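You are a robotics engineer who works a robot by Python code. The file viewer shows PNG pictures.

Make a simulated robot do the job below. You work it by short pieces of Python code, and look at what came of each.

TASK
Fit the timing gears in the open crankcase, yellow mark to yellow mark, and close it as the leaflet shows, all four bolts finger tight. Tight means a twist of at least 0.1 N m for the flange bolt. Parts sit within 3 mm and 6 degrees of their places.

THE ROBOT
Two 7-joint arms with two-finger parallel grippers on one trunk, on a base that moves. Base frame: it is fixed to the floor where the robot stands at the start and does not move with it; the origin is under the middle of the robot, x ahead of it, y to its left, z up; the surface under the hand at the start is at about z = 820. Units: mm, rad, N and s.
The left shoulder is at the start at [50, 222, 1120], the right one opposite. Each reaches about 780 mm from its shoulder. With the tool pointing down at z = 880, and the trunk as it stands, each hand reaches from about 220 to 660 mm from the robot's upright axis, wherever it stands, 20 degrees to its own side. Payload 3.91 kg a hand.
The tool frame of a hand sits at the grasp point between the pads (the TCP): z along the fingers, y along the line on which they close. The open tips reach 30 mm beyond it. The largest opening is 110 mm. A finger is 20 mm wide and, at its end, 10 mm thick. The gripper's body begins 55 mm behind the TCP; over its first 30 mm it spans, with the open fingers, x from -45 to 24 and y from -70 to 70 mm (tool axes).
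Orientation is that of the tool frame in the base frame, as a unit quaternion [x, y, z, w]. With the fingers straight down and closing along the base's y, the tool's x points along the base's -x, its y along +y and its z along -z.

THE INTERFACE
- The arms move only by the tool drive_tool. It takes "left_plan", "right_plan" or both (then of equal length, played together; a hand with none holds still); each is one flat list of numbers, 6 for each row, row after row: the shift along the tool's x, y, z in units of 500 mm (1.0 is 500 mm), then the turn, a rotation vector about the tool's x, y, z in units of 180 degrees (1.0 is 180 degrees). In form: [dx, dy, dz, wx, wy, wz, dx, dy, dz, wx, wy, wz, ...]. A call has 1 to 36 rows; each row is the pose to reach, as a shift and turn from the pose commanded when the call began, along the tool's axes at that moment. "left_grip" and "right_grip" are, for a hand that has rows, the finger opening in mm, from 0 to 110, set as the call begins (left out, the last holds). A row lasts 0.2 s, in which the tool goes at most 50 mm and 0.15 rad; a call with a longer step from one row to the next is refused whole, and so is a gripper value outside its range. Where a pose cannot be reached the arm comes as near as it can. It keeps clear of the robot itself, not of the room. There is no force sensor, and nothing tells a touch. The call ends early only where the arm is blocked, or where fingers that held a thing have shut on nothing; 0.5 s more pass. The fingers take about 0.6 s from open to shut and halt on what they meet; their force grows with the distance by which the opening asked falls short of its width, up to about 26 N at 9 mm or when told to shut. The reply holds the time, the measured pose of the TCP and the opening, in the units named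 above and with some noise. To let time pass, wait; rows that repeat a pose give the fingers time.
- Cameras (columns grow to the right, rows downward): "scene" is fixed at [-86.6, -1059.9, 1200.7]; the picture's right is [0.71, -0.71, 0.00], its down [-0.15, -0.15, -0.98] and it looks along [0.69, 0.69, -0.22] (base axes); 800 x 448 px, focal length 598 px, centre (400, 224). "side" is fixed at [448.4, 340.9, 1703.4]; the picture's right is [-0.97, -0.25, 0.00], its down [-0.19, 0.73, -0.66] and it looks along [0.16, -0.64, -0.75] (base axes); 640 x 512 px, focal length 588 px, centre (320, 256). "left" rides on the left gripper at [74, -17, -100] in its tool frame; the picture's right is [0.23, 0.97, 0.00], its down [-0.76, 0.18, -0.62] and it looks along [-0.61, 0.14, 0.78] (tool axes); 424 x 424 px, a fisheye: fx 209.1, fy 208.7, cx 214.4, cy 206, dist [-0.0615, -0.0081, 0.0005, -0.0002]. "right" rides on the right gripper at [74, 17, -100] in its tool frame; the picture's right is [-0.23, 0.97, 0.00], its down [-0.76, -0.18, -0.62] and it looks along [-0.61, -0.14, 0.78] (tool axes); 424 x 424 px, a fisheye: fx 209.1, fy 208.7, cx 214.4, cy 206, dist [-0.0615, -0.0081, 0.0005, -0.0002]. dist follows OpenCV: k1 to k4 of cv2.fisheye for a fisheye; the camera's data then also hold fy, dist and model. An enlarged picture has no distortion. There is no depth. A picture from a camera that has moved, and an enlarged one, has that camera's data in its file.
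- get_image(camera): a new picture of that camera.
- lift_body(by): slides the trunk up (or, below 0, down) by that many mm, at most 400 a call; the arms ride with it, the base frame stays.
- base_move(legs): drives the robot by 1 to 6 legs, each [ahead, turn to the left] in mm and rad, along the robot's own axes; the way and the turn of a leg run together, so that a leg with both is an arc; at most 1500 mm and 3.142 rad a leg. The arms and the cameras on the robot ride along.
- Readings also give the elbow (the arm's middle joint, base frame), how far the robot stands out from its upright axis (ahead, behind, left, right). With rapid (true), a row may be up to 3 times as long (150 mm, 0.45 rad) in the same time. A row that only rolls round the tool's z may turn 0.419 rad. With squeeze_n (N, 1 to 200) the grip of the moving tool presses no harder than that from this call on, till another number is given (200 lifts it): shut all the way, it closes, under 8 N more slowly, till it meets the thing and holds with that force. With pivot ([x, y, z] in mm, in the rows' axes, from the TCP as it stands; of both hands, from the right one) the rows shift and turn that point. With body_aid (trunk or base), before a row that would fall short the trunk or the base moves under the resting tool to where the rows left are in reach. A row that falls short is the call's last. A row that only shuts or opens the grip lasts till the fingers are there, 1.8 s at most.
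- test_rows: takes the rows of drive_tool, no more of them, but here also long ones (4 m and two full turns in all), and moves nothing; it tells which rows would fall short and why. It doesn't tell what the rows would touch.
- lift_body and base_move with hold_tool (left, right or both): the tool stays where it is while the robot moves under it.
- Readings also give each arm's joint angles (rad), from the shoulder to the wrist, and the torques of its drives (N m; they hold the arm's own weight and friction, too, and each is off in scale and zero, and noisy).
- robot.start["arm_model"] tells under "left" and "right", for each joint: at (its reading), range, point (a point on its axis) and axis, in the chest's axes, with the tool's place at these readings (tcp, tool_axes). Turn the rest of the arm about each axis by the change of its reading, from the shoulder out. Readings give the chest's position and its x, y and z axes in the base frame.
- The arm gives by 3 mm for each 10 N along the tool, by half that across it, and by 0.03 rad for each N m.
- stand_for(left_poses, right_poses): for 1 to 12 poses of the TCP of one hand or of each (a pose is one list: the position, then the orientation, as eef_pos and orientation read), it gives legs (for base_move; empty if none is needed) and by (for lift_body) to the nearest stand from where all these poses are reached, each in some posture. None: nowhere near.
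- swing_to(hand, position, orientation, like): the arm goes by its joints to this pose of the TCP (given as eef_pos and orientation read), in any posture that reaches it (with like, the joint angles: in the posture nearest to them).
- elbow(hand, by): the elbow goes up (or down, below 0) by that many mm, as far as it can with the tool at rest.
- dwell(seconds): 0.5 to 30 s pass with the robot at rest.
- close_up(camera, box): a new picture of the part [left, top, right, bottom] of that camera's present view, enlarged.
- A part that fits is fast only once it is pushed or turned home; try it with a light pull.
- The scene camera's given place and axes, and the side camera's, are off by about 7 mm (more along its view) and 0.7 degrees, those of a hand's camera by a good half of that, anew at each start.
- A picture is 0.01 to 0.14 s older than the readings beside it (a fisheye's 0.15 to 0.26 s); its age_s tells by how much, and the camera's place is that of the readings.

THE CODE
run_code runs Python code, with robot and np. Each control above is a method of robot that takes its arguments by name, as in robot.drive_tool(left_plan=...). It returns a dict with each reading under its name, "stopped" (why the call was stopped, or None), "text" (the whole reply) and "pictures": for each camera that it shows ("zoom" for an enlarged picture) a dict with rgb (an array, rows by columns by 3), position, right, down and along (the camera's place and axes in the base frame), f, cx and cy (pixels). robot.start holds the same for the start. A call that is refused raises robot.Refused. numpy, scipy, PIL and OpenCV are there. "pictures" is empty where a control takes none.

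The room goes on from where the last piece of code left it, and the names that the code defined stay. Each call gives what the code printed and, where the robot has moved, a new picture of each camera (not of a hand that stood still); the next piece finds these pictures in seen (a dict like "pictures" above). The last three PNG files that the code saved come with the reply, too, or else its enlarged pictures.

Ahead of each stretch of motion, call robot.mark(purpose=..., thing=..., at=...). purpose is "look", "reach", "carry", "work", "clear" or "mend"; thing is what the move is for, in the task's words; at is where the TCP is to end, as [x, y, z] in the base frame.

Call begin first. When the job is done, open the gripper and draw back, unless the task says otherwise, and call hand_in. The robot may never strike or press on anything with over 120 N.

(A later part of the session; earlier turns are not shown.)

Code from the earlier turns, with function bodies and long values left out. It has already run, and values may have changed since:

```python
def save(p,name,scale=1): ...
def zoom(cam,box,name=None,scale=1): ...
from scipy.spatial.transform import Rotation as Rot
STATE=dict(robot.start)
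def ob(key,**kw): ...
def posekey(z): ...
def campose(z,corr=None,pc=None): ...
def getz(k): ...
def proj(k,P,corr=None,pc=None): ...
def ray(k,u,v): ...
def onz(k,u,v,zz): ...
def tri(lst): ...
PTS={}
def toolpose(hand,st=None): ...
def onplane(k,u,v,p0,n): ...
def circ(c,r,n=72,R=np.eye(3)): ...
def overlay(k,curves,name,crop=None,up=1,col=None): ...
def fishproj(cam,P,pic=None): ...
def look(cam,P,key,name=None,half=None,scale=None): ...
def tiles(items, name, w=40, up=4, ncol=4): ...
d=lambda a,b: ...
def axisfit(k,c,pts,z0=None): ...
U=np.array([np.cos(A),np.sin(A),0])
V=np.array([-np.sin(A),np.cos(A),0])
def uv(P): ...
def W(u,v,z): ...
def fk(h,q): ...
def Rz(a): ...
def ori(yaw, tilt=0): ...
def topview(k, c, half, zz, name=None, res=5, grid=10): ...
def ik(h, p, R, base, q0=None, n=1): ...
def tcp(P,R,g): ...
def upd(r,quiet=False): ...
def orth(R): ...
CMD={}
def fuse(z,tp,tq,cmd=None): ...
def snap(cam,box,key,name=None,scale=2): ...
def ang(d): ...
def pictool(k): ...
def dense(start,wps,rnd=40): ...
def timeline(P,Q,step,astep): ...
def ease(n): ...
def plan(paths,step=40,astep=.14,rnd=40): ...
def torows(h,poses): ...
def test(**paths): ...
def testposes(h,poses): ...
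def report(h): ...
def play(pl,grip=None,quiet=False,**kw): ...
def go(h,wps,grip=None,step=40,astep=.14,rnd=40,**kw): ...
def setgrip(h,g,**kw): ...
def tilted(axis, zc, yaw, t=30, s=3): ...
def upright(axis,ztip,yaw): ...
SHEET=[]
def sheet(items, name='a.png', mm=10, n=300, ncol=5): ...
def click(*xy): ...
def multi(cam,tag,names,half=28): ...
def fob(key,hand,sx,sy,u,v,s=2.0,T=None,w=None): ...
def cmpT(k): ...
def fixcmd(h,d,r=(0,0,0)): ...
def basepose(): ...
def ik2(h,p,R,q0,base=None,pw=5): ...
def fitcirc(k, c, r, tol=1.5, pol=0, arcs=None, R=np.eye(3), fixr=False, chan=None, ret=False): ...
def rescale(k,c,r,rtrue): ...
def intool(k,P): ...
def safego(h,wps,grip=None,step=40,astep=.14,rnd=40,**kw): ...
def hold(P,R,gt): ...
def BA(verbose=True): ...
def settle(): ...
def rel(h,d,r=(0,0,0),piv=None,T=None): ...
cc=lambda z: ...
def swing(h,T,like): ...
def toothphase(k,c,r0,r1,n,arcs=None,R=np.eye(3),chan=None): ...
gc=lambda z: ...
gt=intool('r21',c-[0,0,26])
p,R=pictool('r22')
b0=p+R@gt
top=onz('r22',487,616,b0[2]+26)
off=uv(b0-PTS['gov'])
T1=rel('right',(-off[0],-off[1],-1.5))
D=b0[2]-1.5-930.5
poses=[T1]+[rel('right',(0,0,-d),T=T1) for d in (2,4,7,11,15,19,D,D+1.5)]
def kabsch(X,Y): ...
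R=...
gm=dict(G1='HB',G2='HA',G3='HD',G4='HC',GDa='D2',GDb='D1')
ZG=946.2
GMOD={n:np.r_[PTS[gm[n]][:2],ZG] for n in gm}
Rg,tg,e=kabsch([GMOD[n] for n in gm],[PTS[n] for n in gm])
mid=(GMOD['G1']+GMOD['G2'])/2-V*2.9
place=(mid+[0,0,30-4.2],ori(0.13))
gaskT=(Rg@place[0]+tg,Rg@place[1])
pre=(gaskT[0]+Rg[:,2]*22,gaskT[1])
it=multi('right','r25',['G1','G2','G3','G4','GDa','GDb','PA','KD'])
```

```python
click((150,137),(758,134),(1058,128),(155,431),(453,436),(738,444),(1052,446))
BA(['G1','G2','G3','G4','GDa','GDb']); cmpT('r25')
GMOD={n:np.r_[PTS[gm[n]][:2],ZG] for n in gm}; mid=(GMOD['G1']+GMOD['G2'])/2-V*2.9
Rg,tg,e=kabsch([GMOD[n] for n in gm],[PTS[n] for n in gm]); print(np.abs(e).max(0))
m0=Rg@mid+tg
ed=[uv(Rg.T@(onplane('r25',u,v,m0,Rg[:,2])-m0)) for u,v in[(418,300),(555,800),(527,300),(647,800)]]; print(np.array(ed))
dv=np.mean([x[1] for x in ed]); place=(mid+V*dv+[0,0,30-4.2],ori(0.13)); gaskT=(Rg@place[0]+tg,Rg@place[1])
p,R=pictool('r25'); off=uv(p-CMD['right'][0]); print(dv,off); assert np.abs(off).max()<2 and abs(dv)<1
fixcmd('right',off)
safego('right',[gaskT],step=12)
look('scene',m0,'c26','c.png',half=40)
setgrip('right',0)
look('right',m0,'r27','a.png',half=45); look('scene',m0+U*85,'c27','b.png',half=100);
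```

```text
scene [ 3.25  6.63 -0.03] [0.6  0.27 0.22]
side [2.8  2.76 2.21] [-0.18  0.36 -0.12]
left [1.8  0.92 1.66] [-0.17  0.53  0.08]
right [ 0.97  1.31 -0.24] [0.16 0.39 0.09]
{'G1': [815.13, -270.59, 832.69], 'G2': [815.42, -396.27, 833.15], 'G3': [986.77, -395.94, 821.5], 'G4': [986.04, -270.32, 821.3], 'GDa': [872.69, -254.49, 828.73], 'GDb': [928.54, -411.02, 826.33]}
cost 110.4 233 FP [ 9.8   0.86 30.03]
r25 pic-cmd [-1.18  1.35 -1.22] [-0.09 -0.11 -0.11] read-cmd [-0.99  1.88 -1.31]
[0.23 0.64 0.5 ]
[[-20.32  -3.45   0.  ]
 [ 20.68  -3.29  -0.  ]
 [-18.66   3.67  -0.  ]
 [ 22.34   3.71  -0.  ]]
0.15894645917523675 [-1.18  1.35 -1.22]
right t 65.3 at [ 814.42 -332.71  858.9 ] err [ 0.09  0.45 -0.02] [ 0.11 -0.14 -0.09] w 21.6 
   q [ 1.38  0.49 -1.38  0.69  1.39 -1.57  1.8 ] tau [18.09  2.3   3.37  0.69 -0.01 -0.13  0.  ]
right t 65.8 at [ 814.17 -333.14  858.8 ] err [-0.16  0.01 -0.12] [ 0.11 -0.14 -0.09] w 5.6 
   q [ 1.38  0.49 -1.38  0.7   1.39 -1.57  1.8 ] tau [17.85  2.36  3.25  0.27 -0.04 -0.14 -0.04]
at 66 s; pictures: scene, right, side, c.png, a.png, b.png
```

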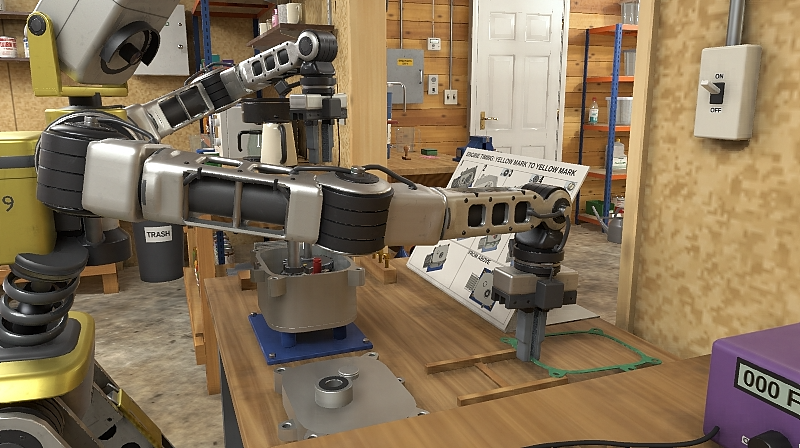

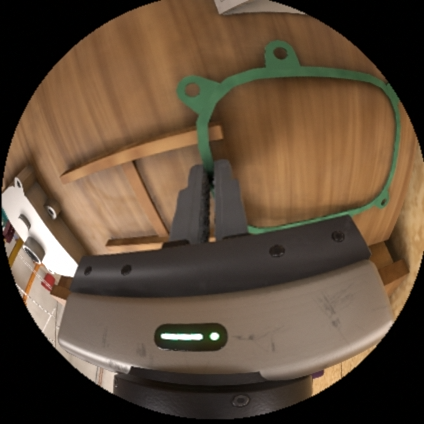

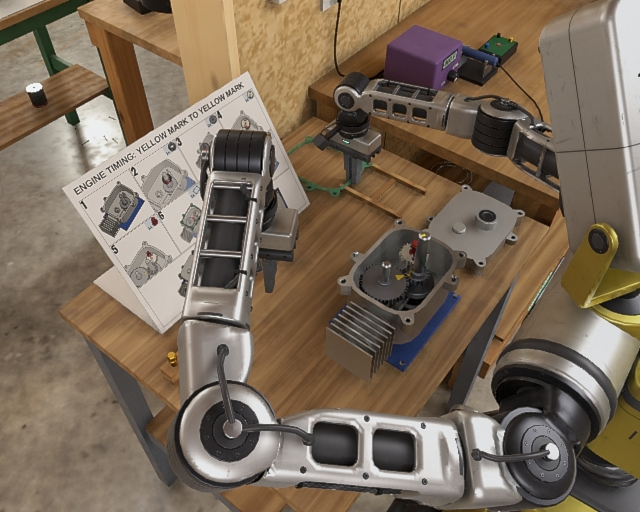

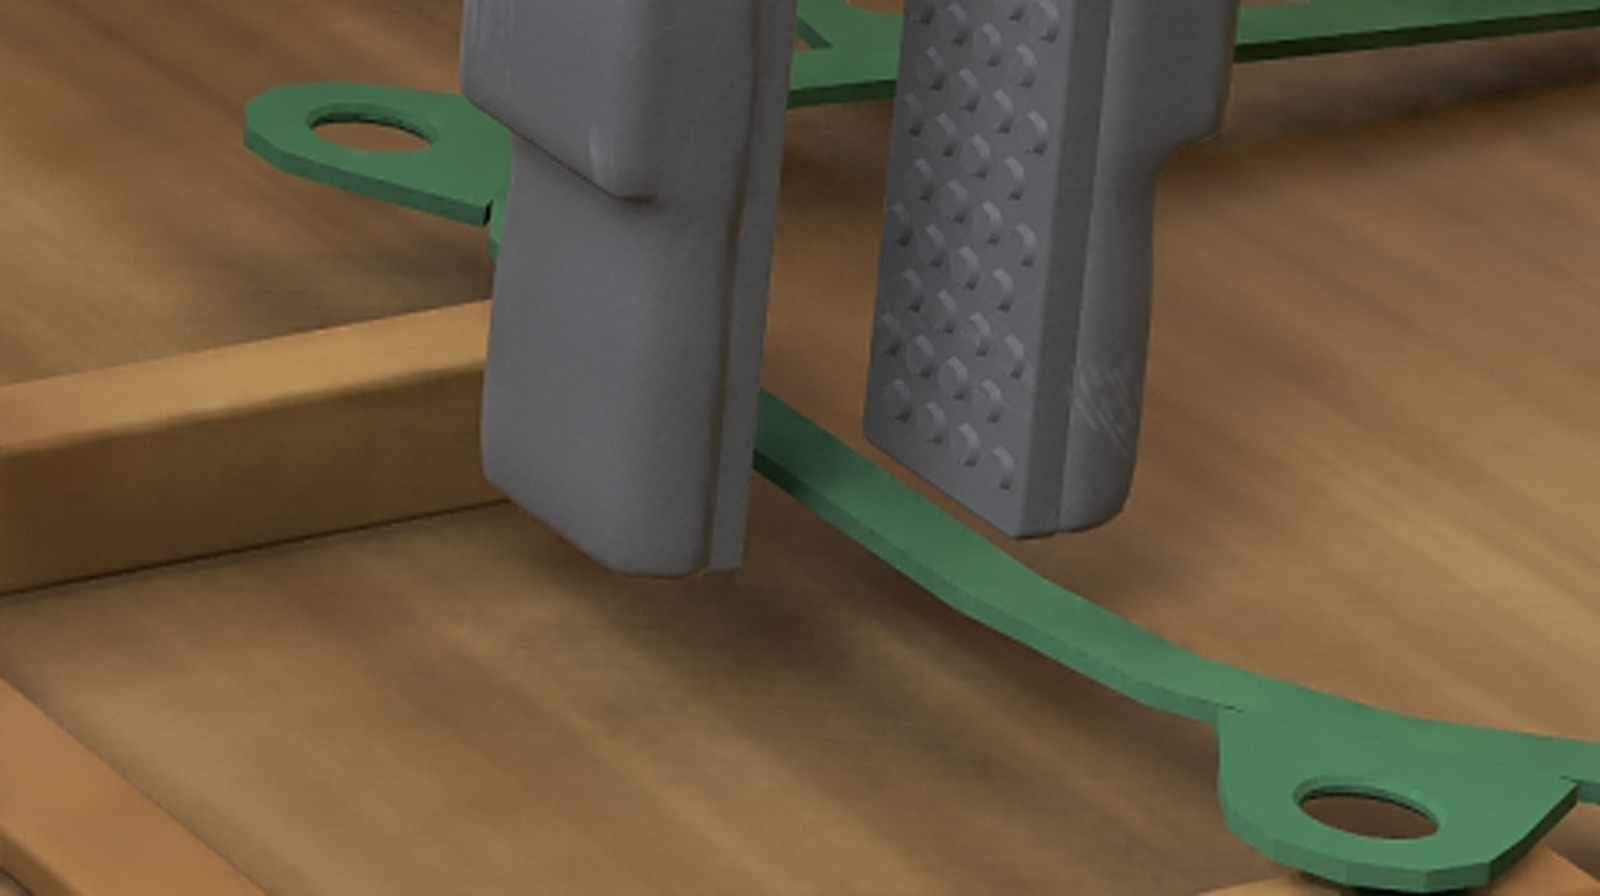

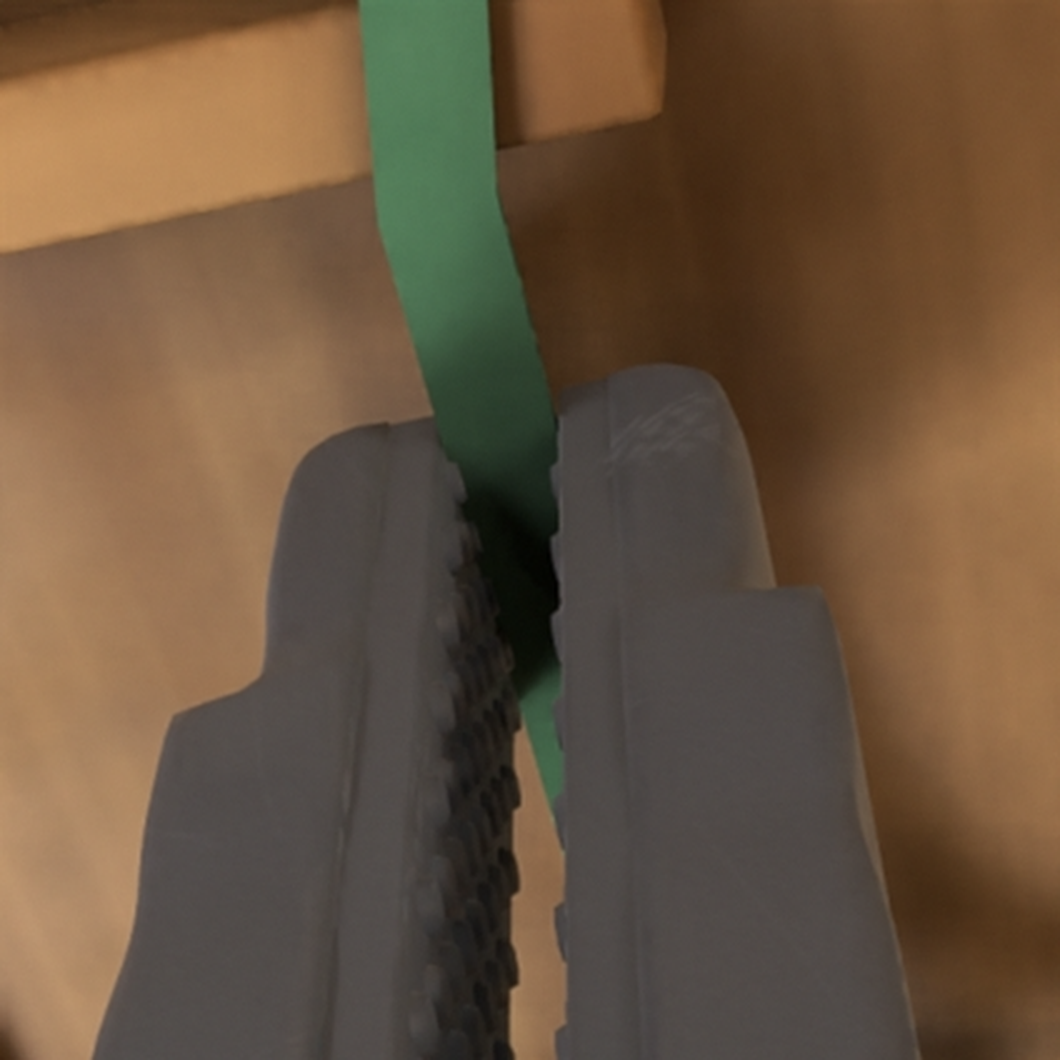

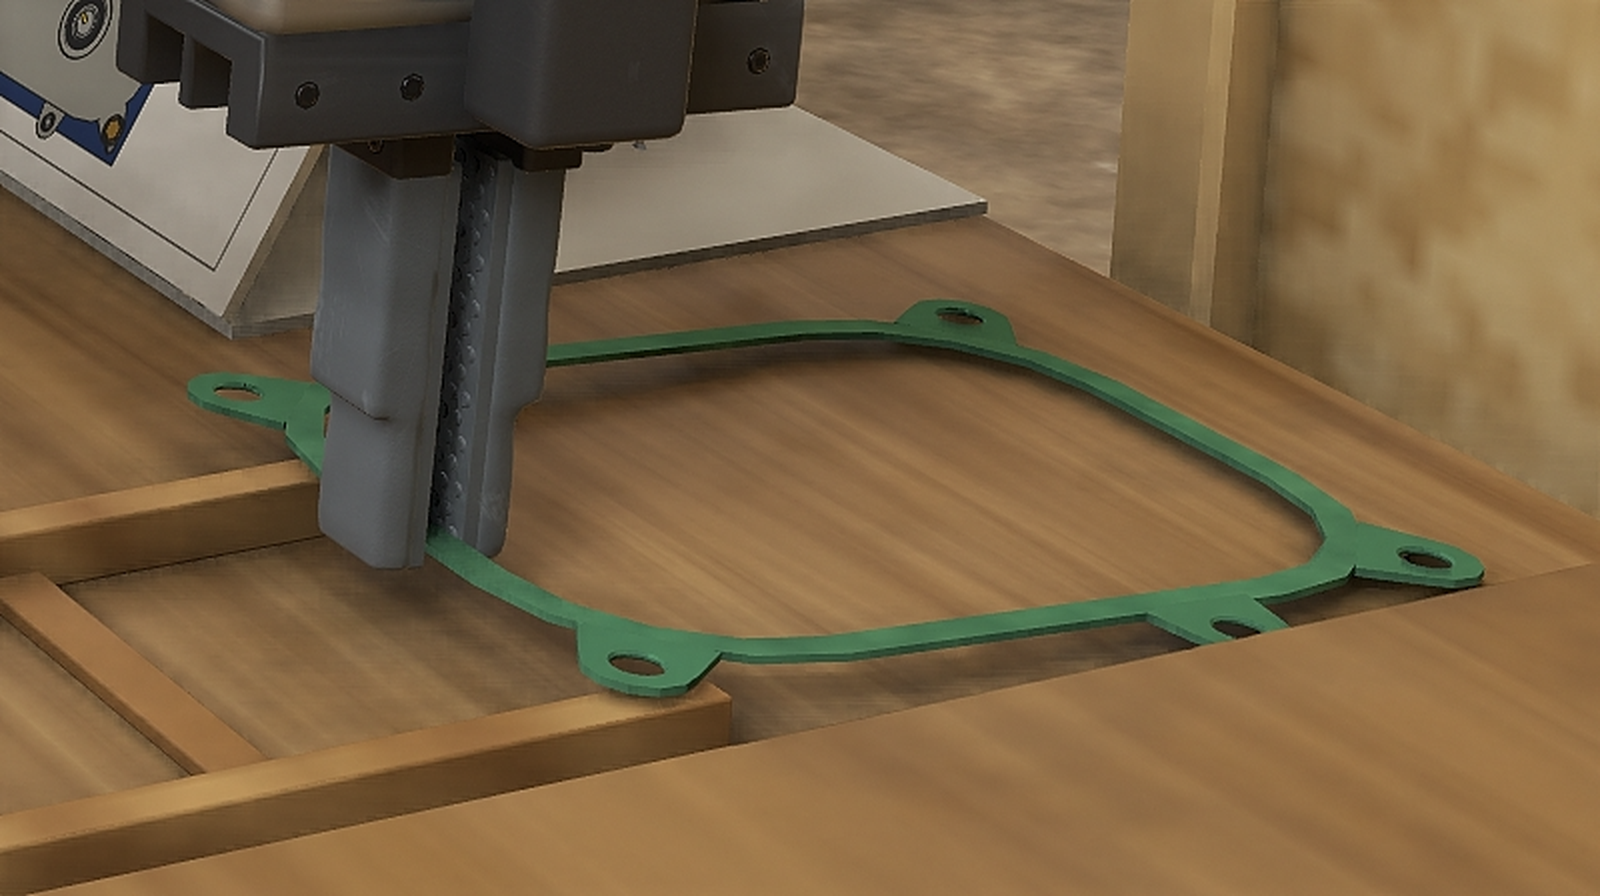

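```python
robot.mark(purpose='carry',thing='gasket',at=place[0].tolist())
safego('right',[rel('right',(0,0,25)),(W(770,-330,925),ori(-88))],step=22,rnd=15)
p,R=CMD['right']; look('scene',p+R@[0,85,26],'c28','b.png',half=100)
GT={n:(GMOD[n]-place[0])@place[1] for n in GMOD}
overlay('c28',[p+R@GT[n] for n in GT],'b.png',col=(255,0,0))
```

```text
right t 67.4 at [ 769.64 -330.96  926.5 ] err [-0.36 -0.96  1.5 ] [-0.06 -0.1  -0.22] w 5.6 
   q [ 1.46  0.75 -1.37  1.21  1.45 -1.65  2.01] tau [15.53  1.49  5.74  0.15  0.07 -0.14  0.01]
at 67 s; pictures: scene, right, side, b.png
```

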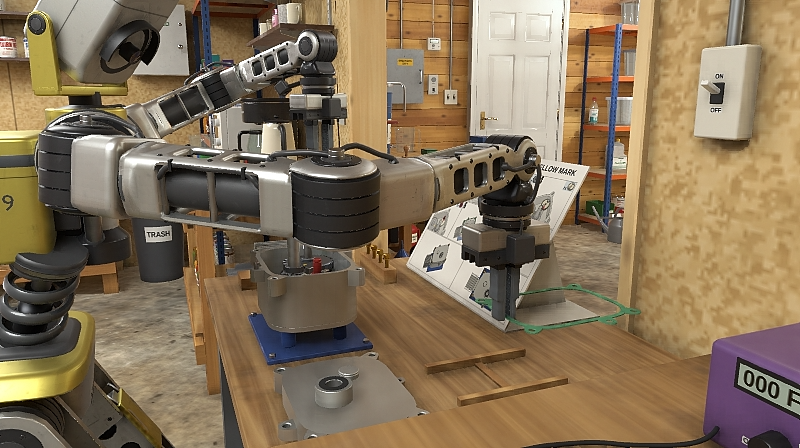

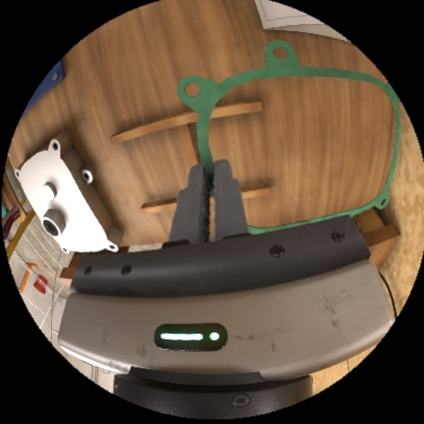

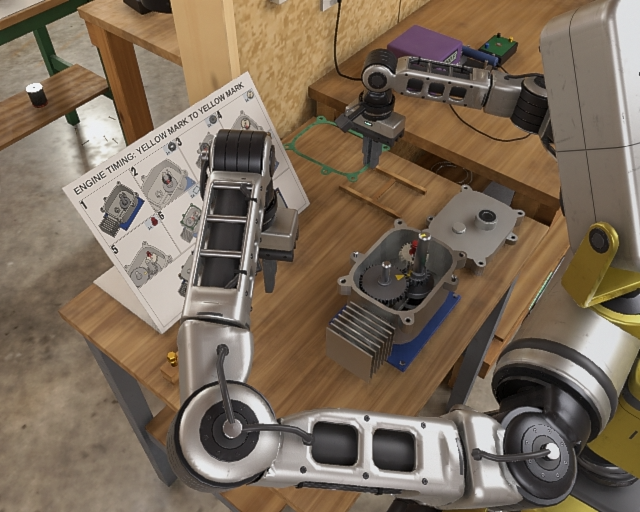

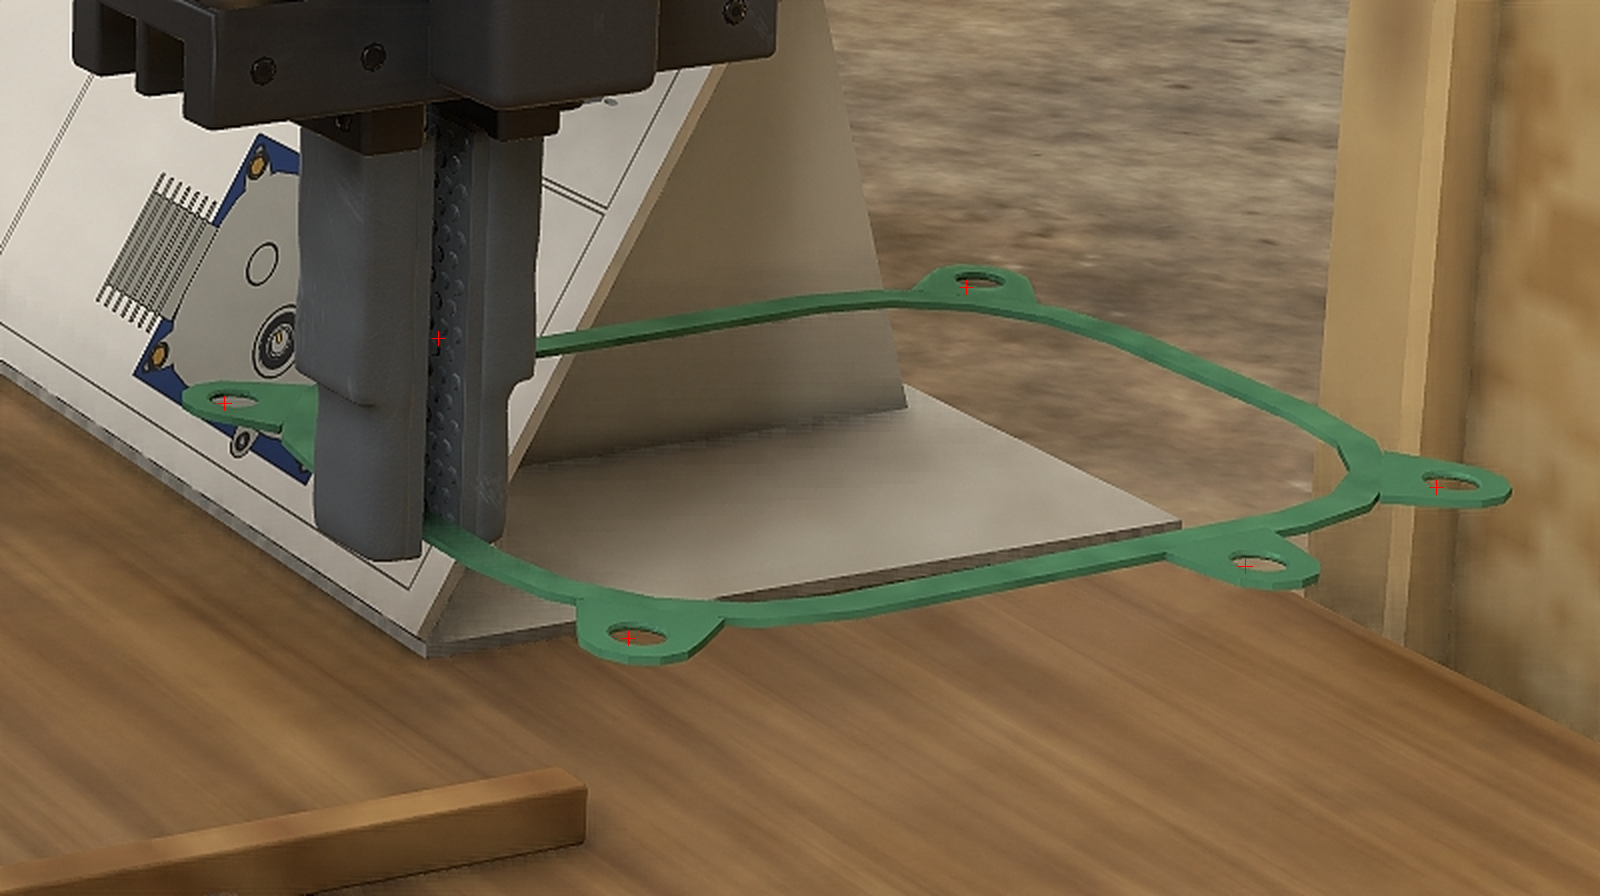

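```python
fixcmd('right',(.7,-.9,.7))
hov=rel('right',(0,0,15),T=place)
wps=[(W(670,-305,1030),ori(-72)),(W(590,-235,1078),ori(-32)),rel('right',(0,0,108),T=place),hov]
pl=plan({'right':wps},36,.12,18)
out=np.array([[x,y,26] for x,y in [(72,-6),(88,59),(72,183),(0,183),(-72,183),(-88,115),(-72,-6),(72,-6)]],float)
out=np.concatenate([np.linspace(a,b,20) for a,b in zip(out[:-1],out[1:])])
for p,R in pl['right']:
    Q=np.array([uv(x) for x in p+out@R.T]); dl=np.maximum((844+(Q[:,2]-823)*.57)-Q[:,0],-220-Q[:,1]).min()
    print(uv(p).round(),round(np.linalg.norm(Q[:,:2]-[526,-113.5],axis=1).min()),round(Q[0,2]),round(dl),end=' | ')
print(robot.test_rows(right_plan=torows('right',pl['right']))['text'])
```

```text
[ 761. -328.  936.] 267 910 21 | [ 742. -323.  956.] 245 930 11 | [ 718. -317.  980.] 219 954 28 | [ 694. -311. 1005.] 194 979 59 | [ 670. -303. 1029.] 169 1003 84 | [ 655. -292. 1039.] 148 1013 101 | [ 641. -280. 1047.] 127 1021 122 | [ 628. -268. 1055.] 103 1029 146 | [ 615. -256. 1063.] 77 1037 172 | [ 601. -245. 1071.] 51 1045 201 | [ 589. -233. 1078.] 29 1052 230 | [ 579. -223. 1078.] 8 1052 255 | [ 570. -213. 1079.] 13 1053 282 | [ 561. -203. 1079.] 34 1053 307 | [ 552. -193. 1080.] 54 1054 328 | [ 546. -186. 1057.] 66 1031 329 | [ 546. -186. 1022.] 66 996 309 | [ 546. -186.  999.] 66 973 296 | [ 546. -186.  987.] 66 961 289 | every row is in reach
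at 67 s; pictures: scene, side
```

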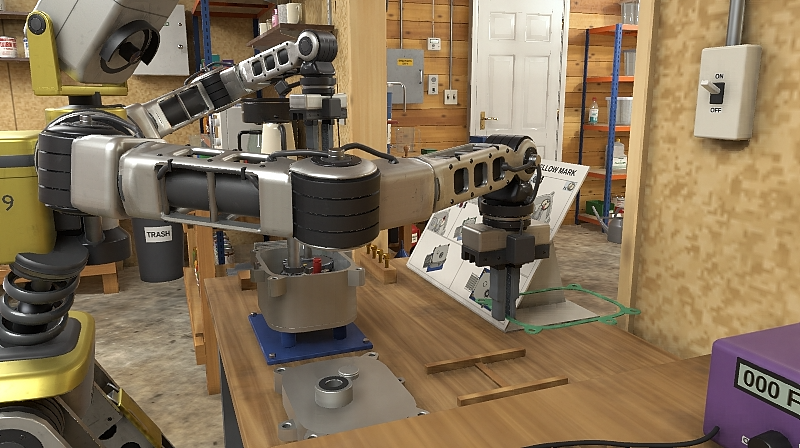

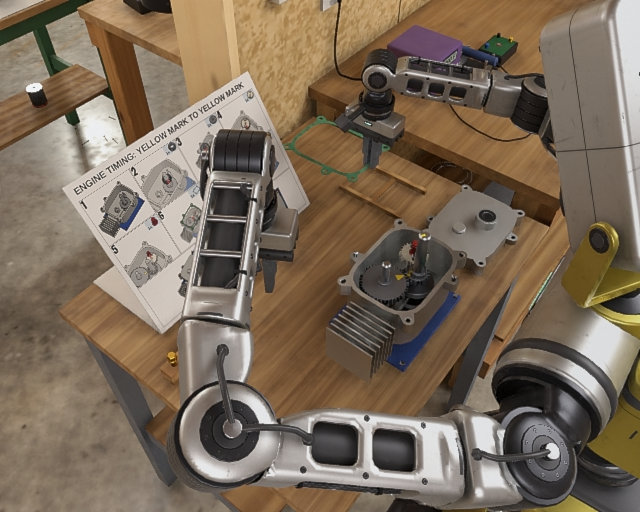

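```python
wps[0]=(W(675,-332,1025),ori(-83))
pl=plan({'right':wps},36,.12,18)
print([round(np.maximum((844+(Q[:,2]-823)*.57)-Q[:,0],-220-Q[:,1]).min()) for Q in [np.array([uv(x) for x in p+out@R.T]) for p,R in pl['right']]])
safego('right',wps,step=36,astep=.12,rnd=18); settle(); print(uv(STATE['right_elbow']))
p,R=CMD['right']
for n in GT: PTS['h'+n]=p+R@GT[n]
it=multi('right','r29',['hG1','hGDa','hG3','hG4','HB','D2','HC','camin'])+multi('side','s29',['hG1','hGDa','hG4','hG3','hGDb','hG2'])+multi('scene','c29',['hG1','hGDa','hG2'])+multi('left','l29',['hG3','hGDb','hG4']); sheet(it,ncol=5,mm=12)
snap('side',[325,200,485,335],'s29','b.png');
```

```text
[25, 26, 28, 65, 94, 99, 112, 130, 150, 174, 200, 227, 253, 279, 305, 327, 330, 309, 296, 289]
right t 71.7 at [ 546.21 -185.71  987.3 ] err [0.34 0.62 0.3 ] [ 0.11  0.02 -0.08] w 5.6 
   q [ 1.69  0.85 -1.47  2.24  1.75 -1.67  1.43] tau [10.74  1.01  5.08 -0.69  0.03 -0.03 -0.07]
[ 487.1  -467.76 1142.6 ]
at 72 s; pictures: scene, right, side, a.png, b.png
```

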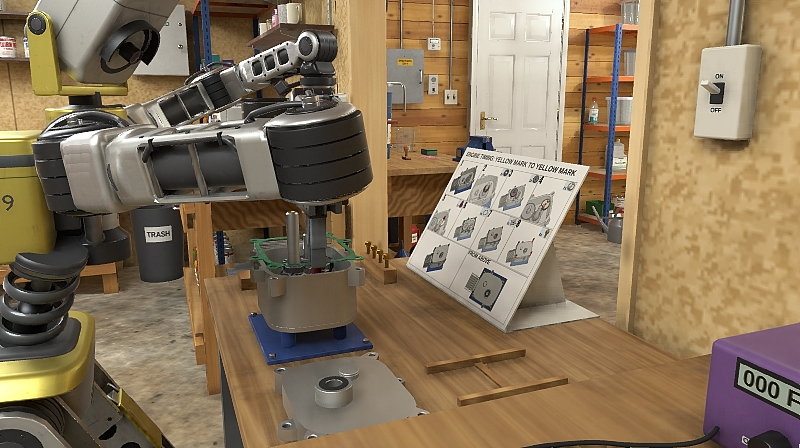

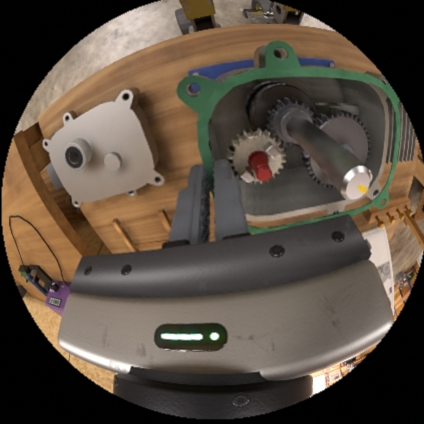

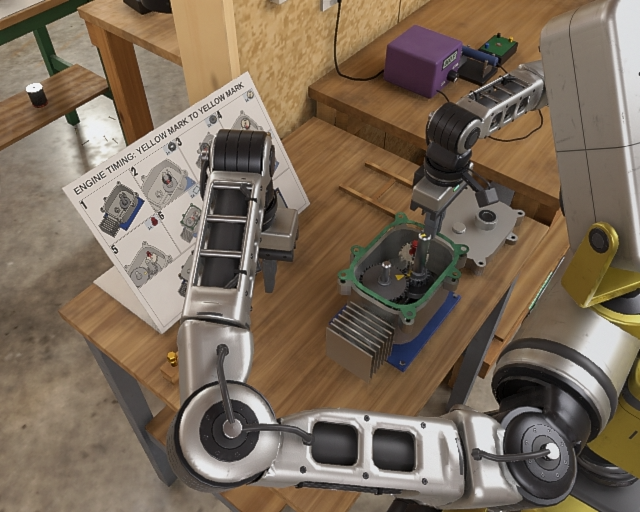

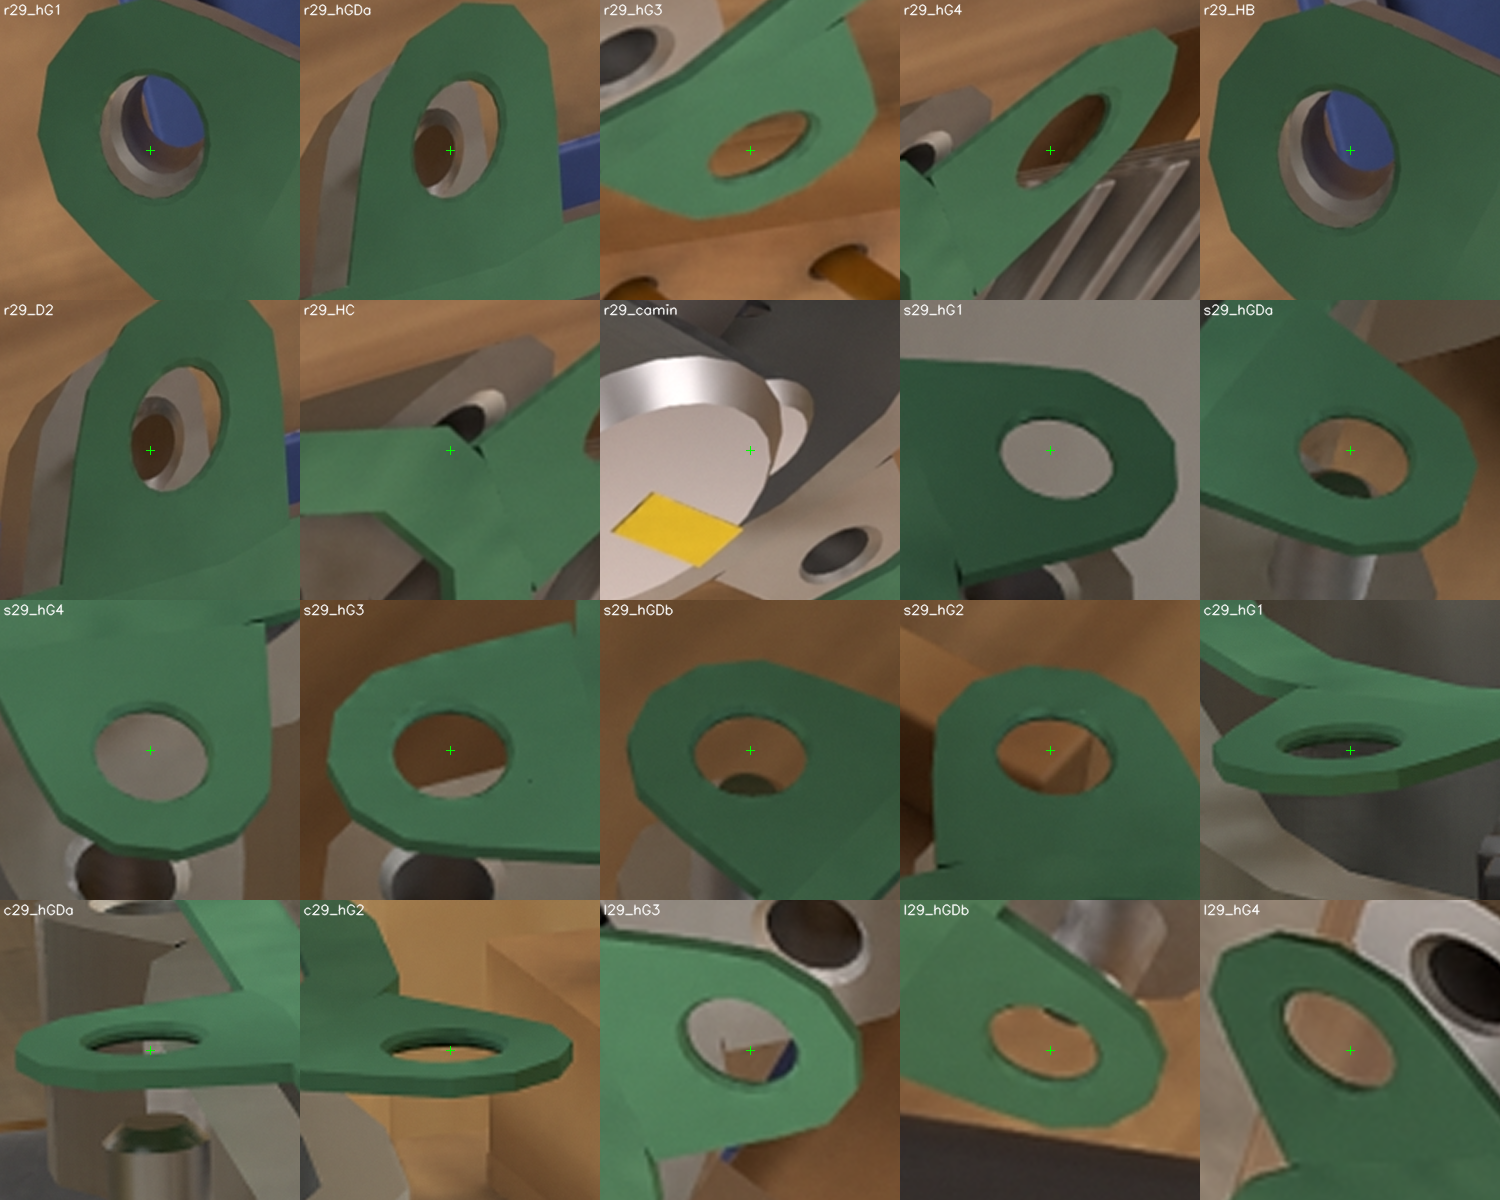

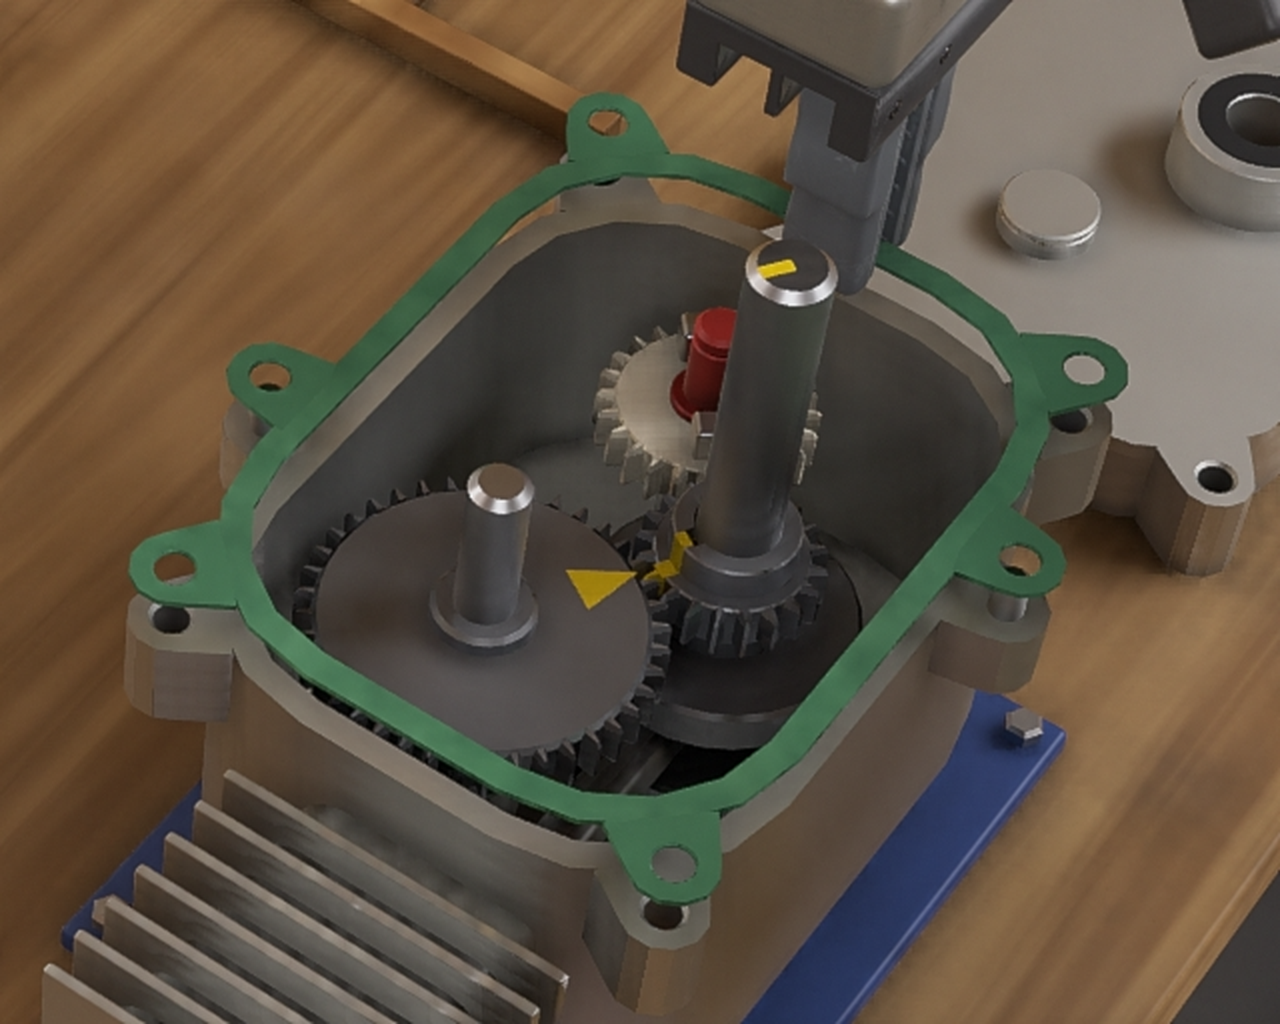

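```python
def sh(x,y):
    n,ncol=SHEET[0][4:]; k,lab,o,up,_,_=SHEET[int(y//n)*ncol+int(x//n)]; q=o+np.array([x%n,y%n])/up; return (k,q[0],q[1])
offs=np.array([uv(tri([sh(*a) for a in l])-GMOD[n]) for n,l in dict(G1=[(1057,453),(1339,741)],GDa=[(1355,452),(143,1039)],G2=[(1055,751),(444,1046)]).items()]); print(offs)
for n,a in dict(G4=(152,752),G3=(452,751),GDb=(750,751)).items(): print(n,uv(onz(*sh(*a),ZG+15.3)-GMOD[n]))
o=offs.mean(0); assert np.abs(o[:2]).max()<1.5
D=o[2]-3.1   # tips stay 0.6 mm over the rim
T1=rel('right',(-o[0]*.7,-o[1]*.5,-1.5))
play({'right':[T1]+[rel('right',(0,0,-d),T=T1) for d in (2.5,5,7.5,9.5,D-1.5)]})
snap('side',[325,200,485,335],'s30','b.png'); look('scene',mid,'c30','a.png',half=70);
```

```text
[[-0.76  0.52 15.65]
 [-0.52  0.54 15.76]
 [-0.48  0.11 15.32]]
G4 [-0.32  0.27 15.3 ]
G3 [-0.32  0.19 15.3 ]
GDb [-0.21  0.31 15.3 ]
right t 73.8 at [ 547.18 -186.93  975.4 ] err [ 0.9  -0.4   0.88] [ 0.11  0.02 -0.08] w 5.6 
   q [ 1.66  0.85 -1.49  2.24  1.72 -1.65  1.42] tau [10.96  0.96  4.83 -0.19 -0.01 -0.12  0.02]
at 74 s; pictures: scene, right, side, b.png, a.png
```

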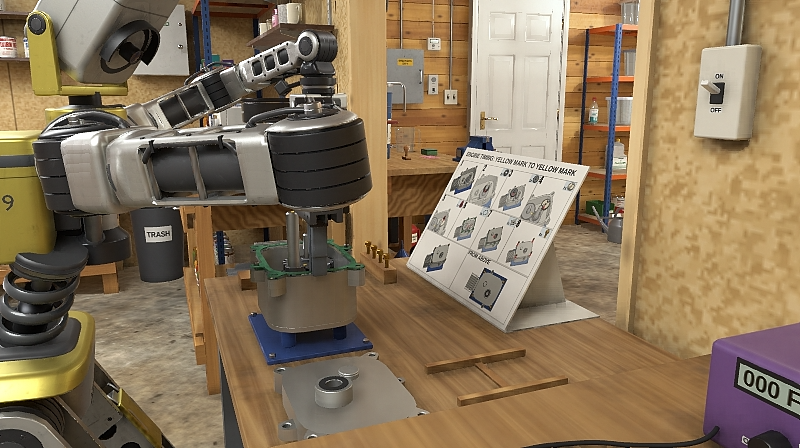

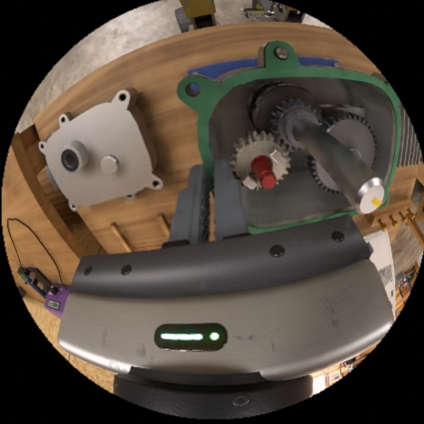

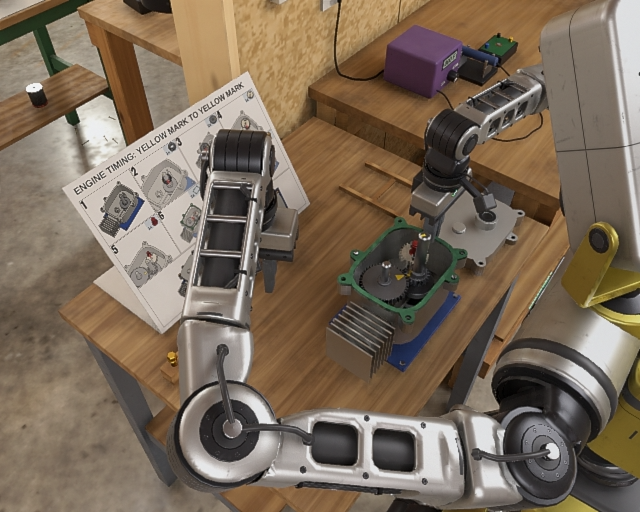

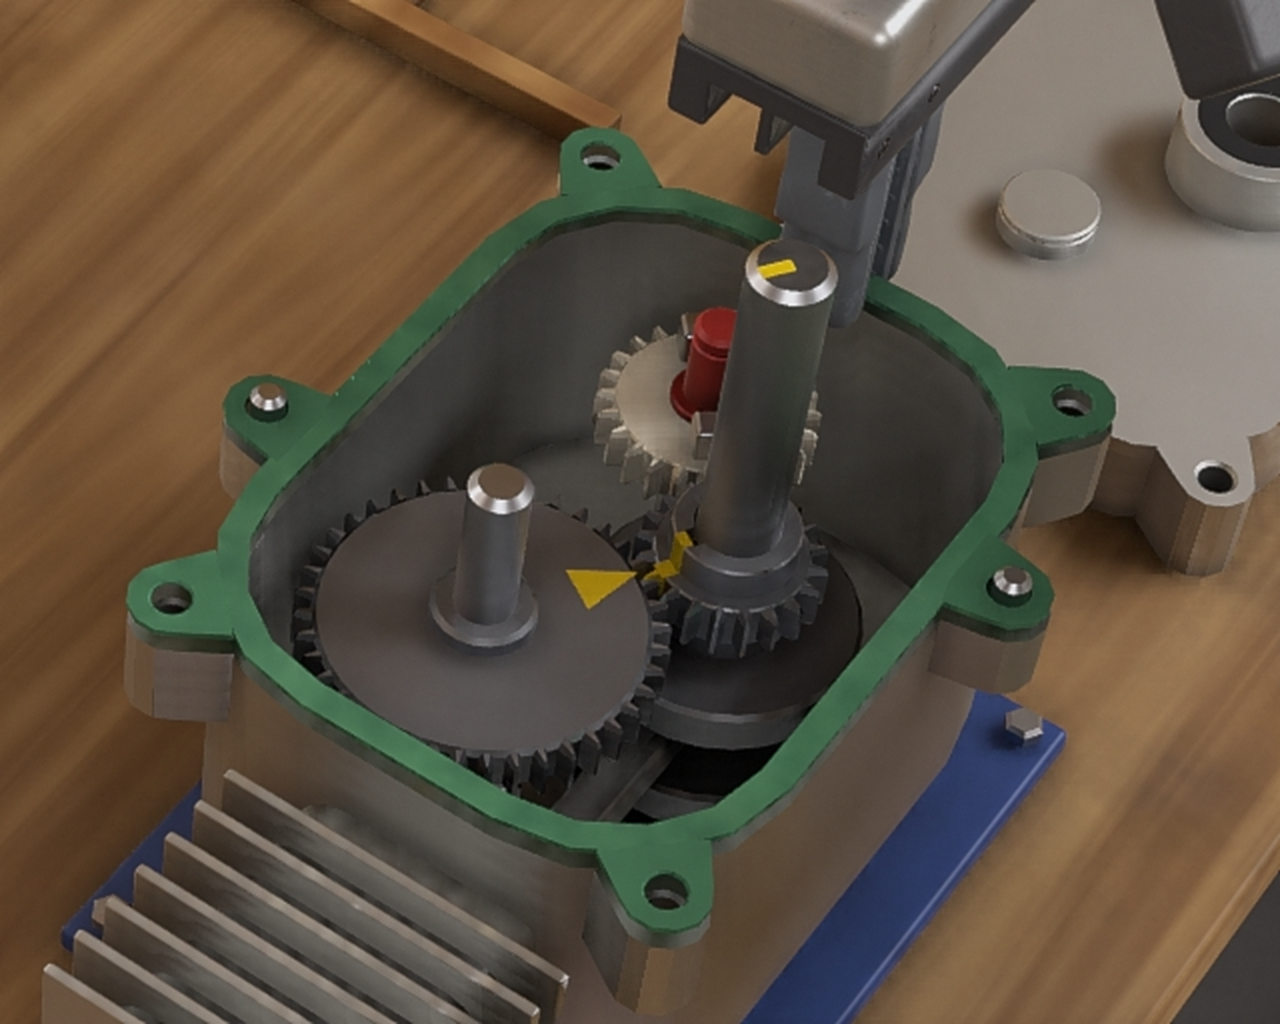

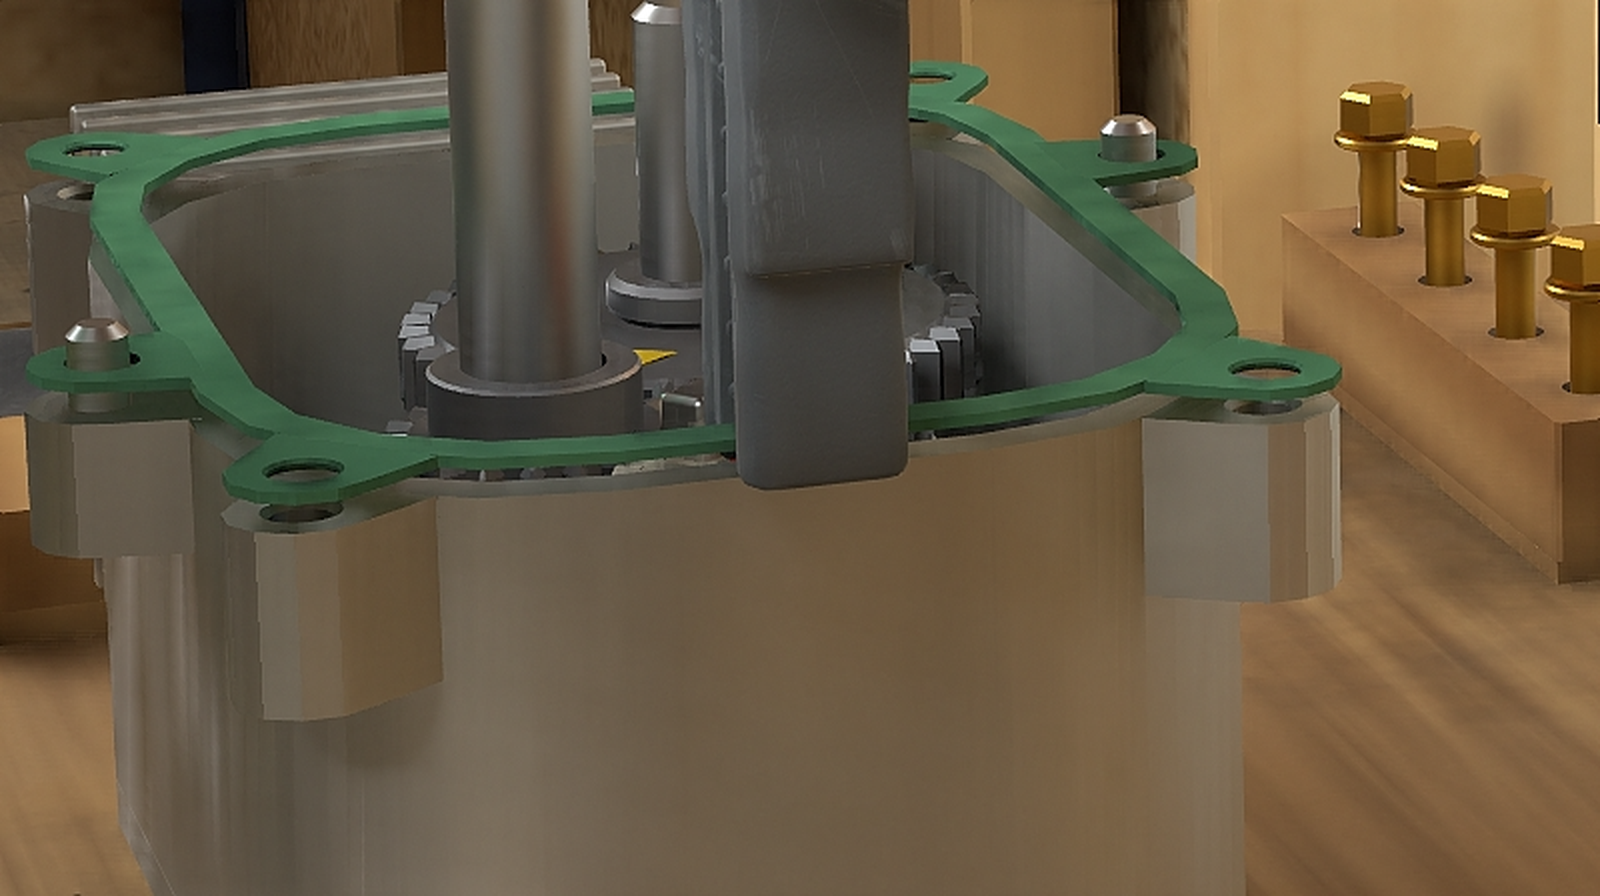

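```python
robot.mark(purpose='clear',thing='gasket',at=rel('right',(0,0,30))[0].tolist())
play({'right':[CMD['right']]},{'right':16},quiet=True)
covT=upright(PTS['boss'],849.2,-50.5); pre=rel('right',(0,0,38),T=covT)
safego('right',[rel('right',(0,-1,28))],step=25,quiet=True)
robot.mark(purpose='reach',thing='crankcase cover',at=covT[0].tolist())
safego('right',[rel('right',(5,25,118),T=covT),pre],grip=64,step=36,rnd=30); settle(); print(uv(STATE['right_elbow']))
look('right',PTS['boss'],'r31',half=50); look('scene',W(546,-98,946),'c31','b.png',half=70); snap('side',[325,200,485,335],'s31','c.png')
it=multi('right','r31',['KA','KB','KC','KD','KD1','KD2','cap','PB']); sheet(it,ncol=4,mm=13)
```

```text
right t 77.7 at [ 516.49 -375.25  917.1 ] err [ 1.48  1.34 -0.1 ] [0.   0.   0.37] w 64.6 
   q [ 1.52  1.59 -1.57  2.32  1.54 -1.53  1.64] tau [ 5.68  1.7   4.98  0.38  0.01 -0.07  0.06]
[ 295.15 -559.67 1116.4 ]
at 78 s; pictures: scene, right, side, b.png, c.png, a.png
```

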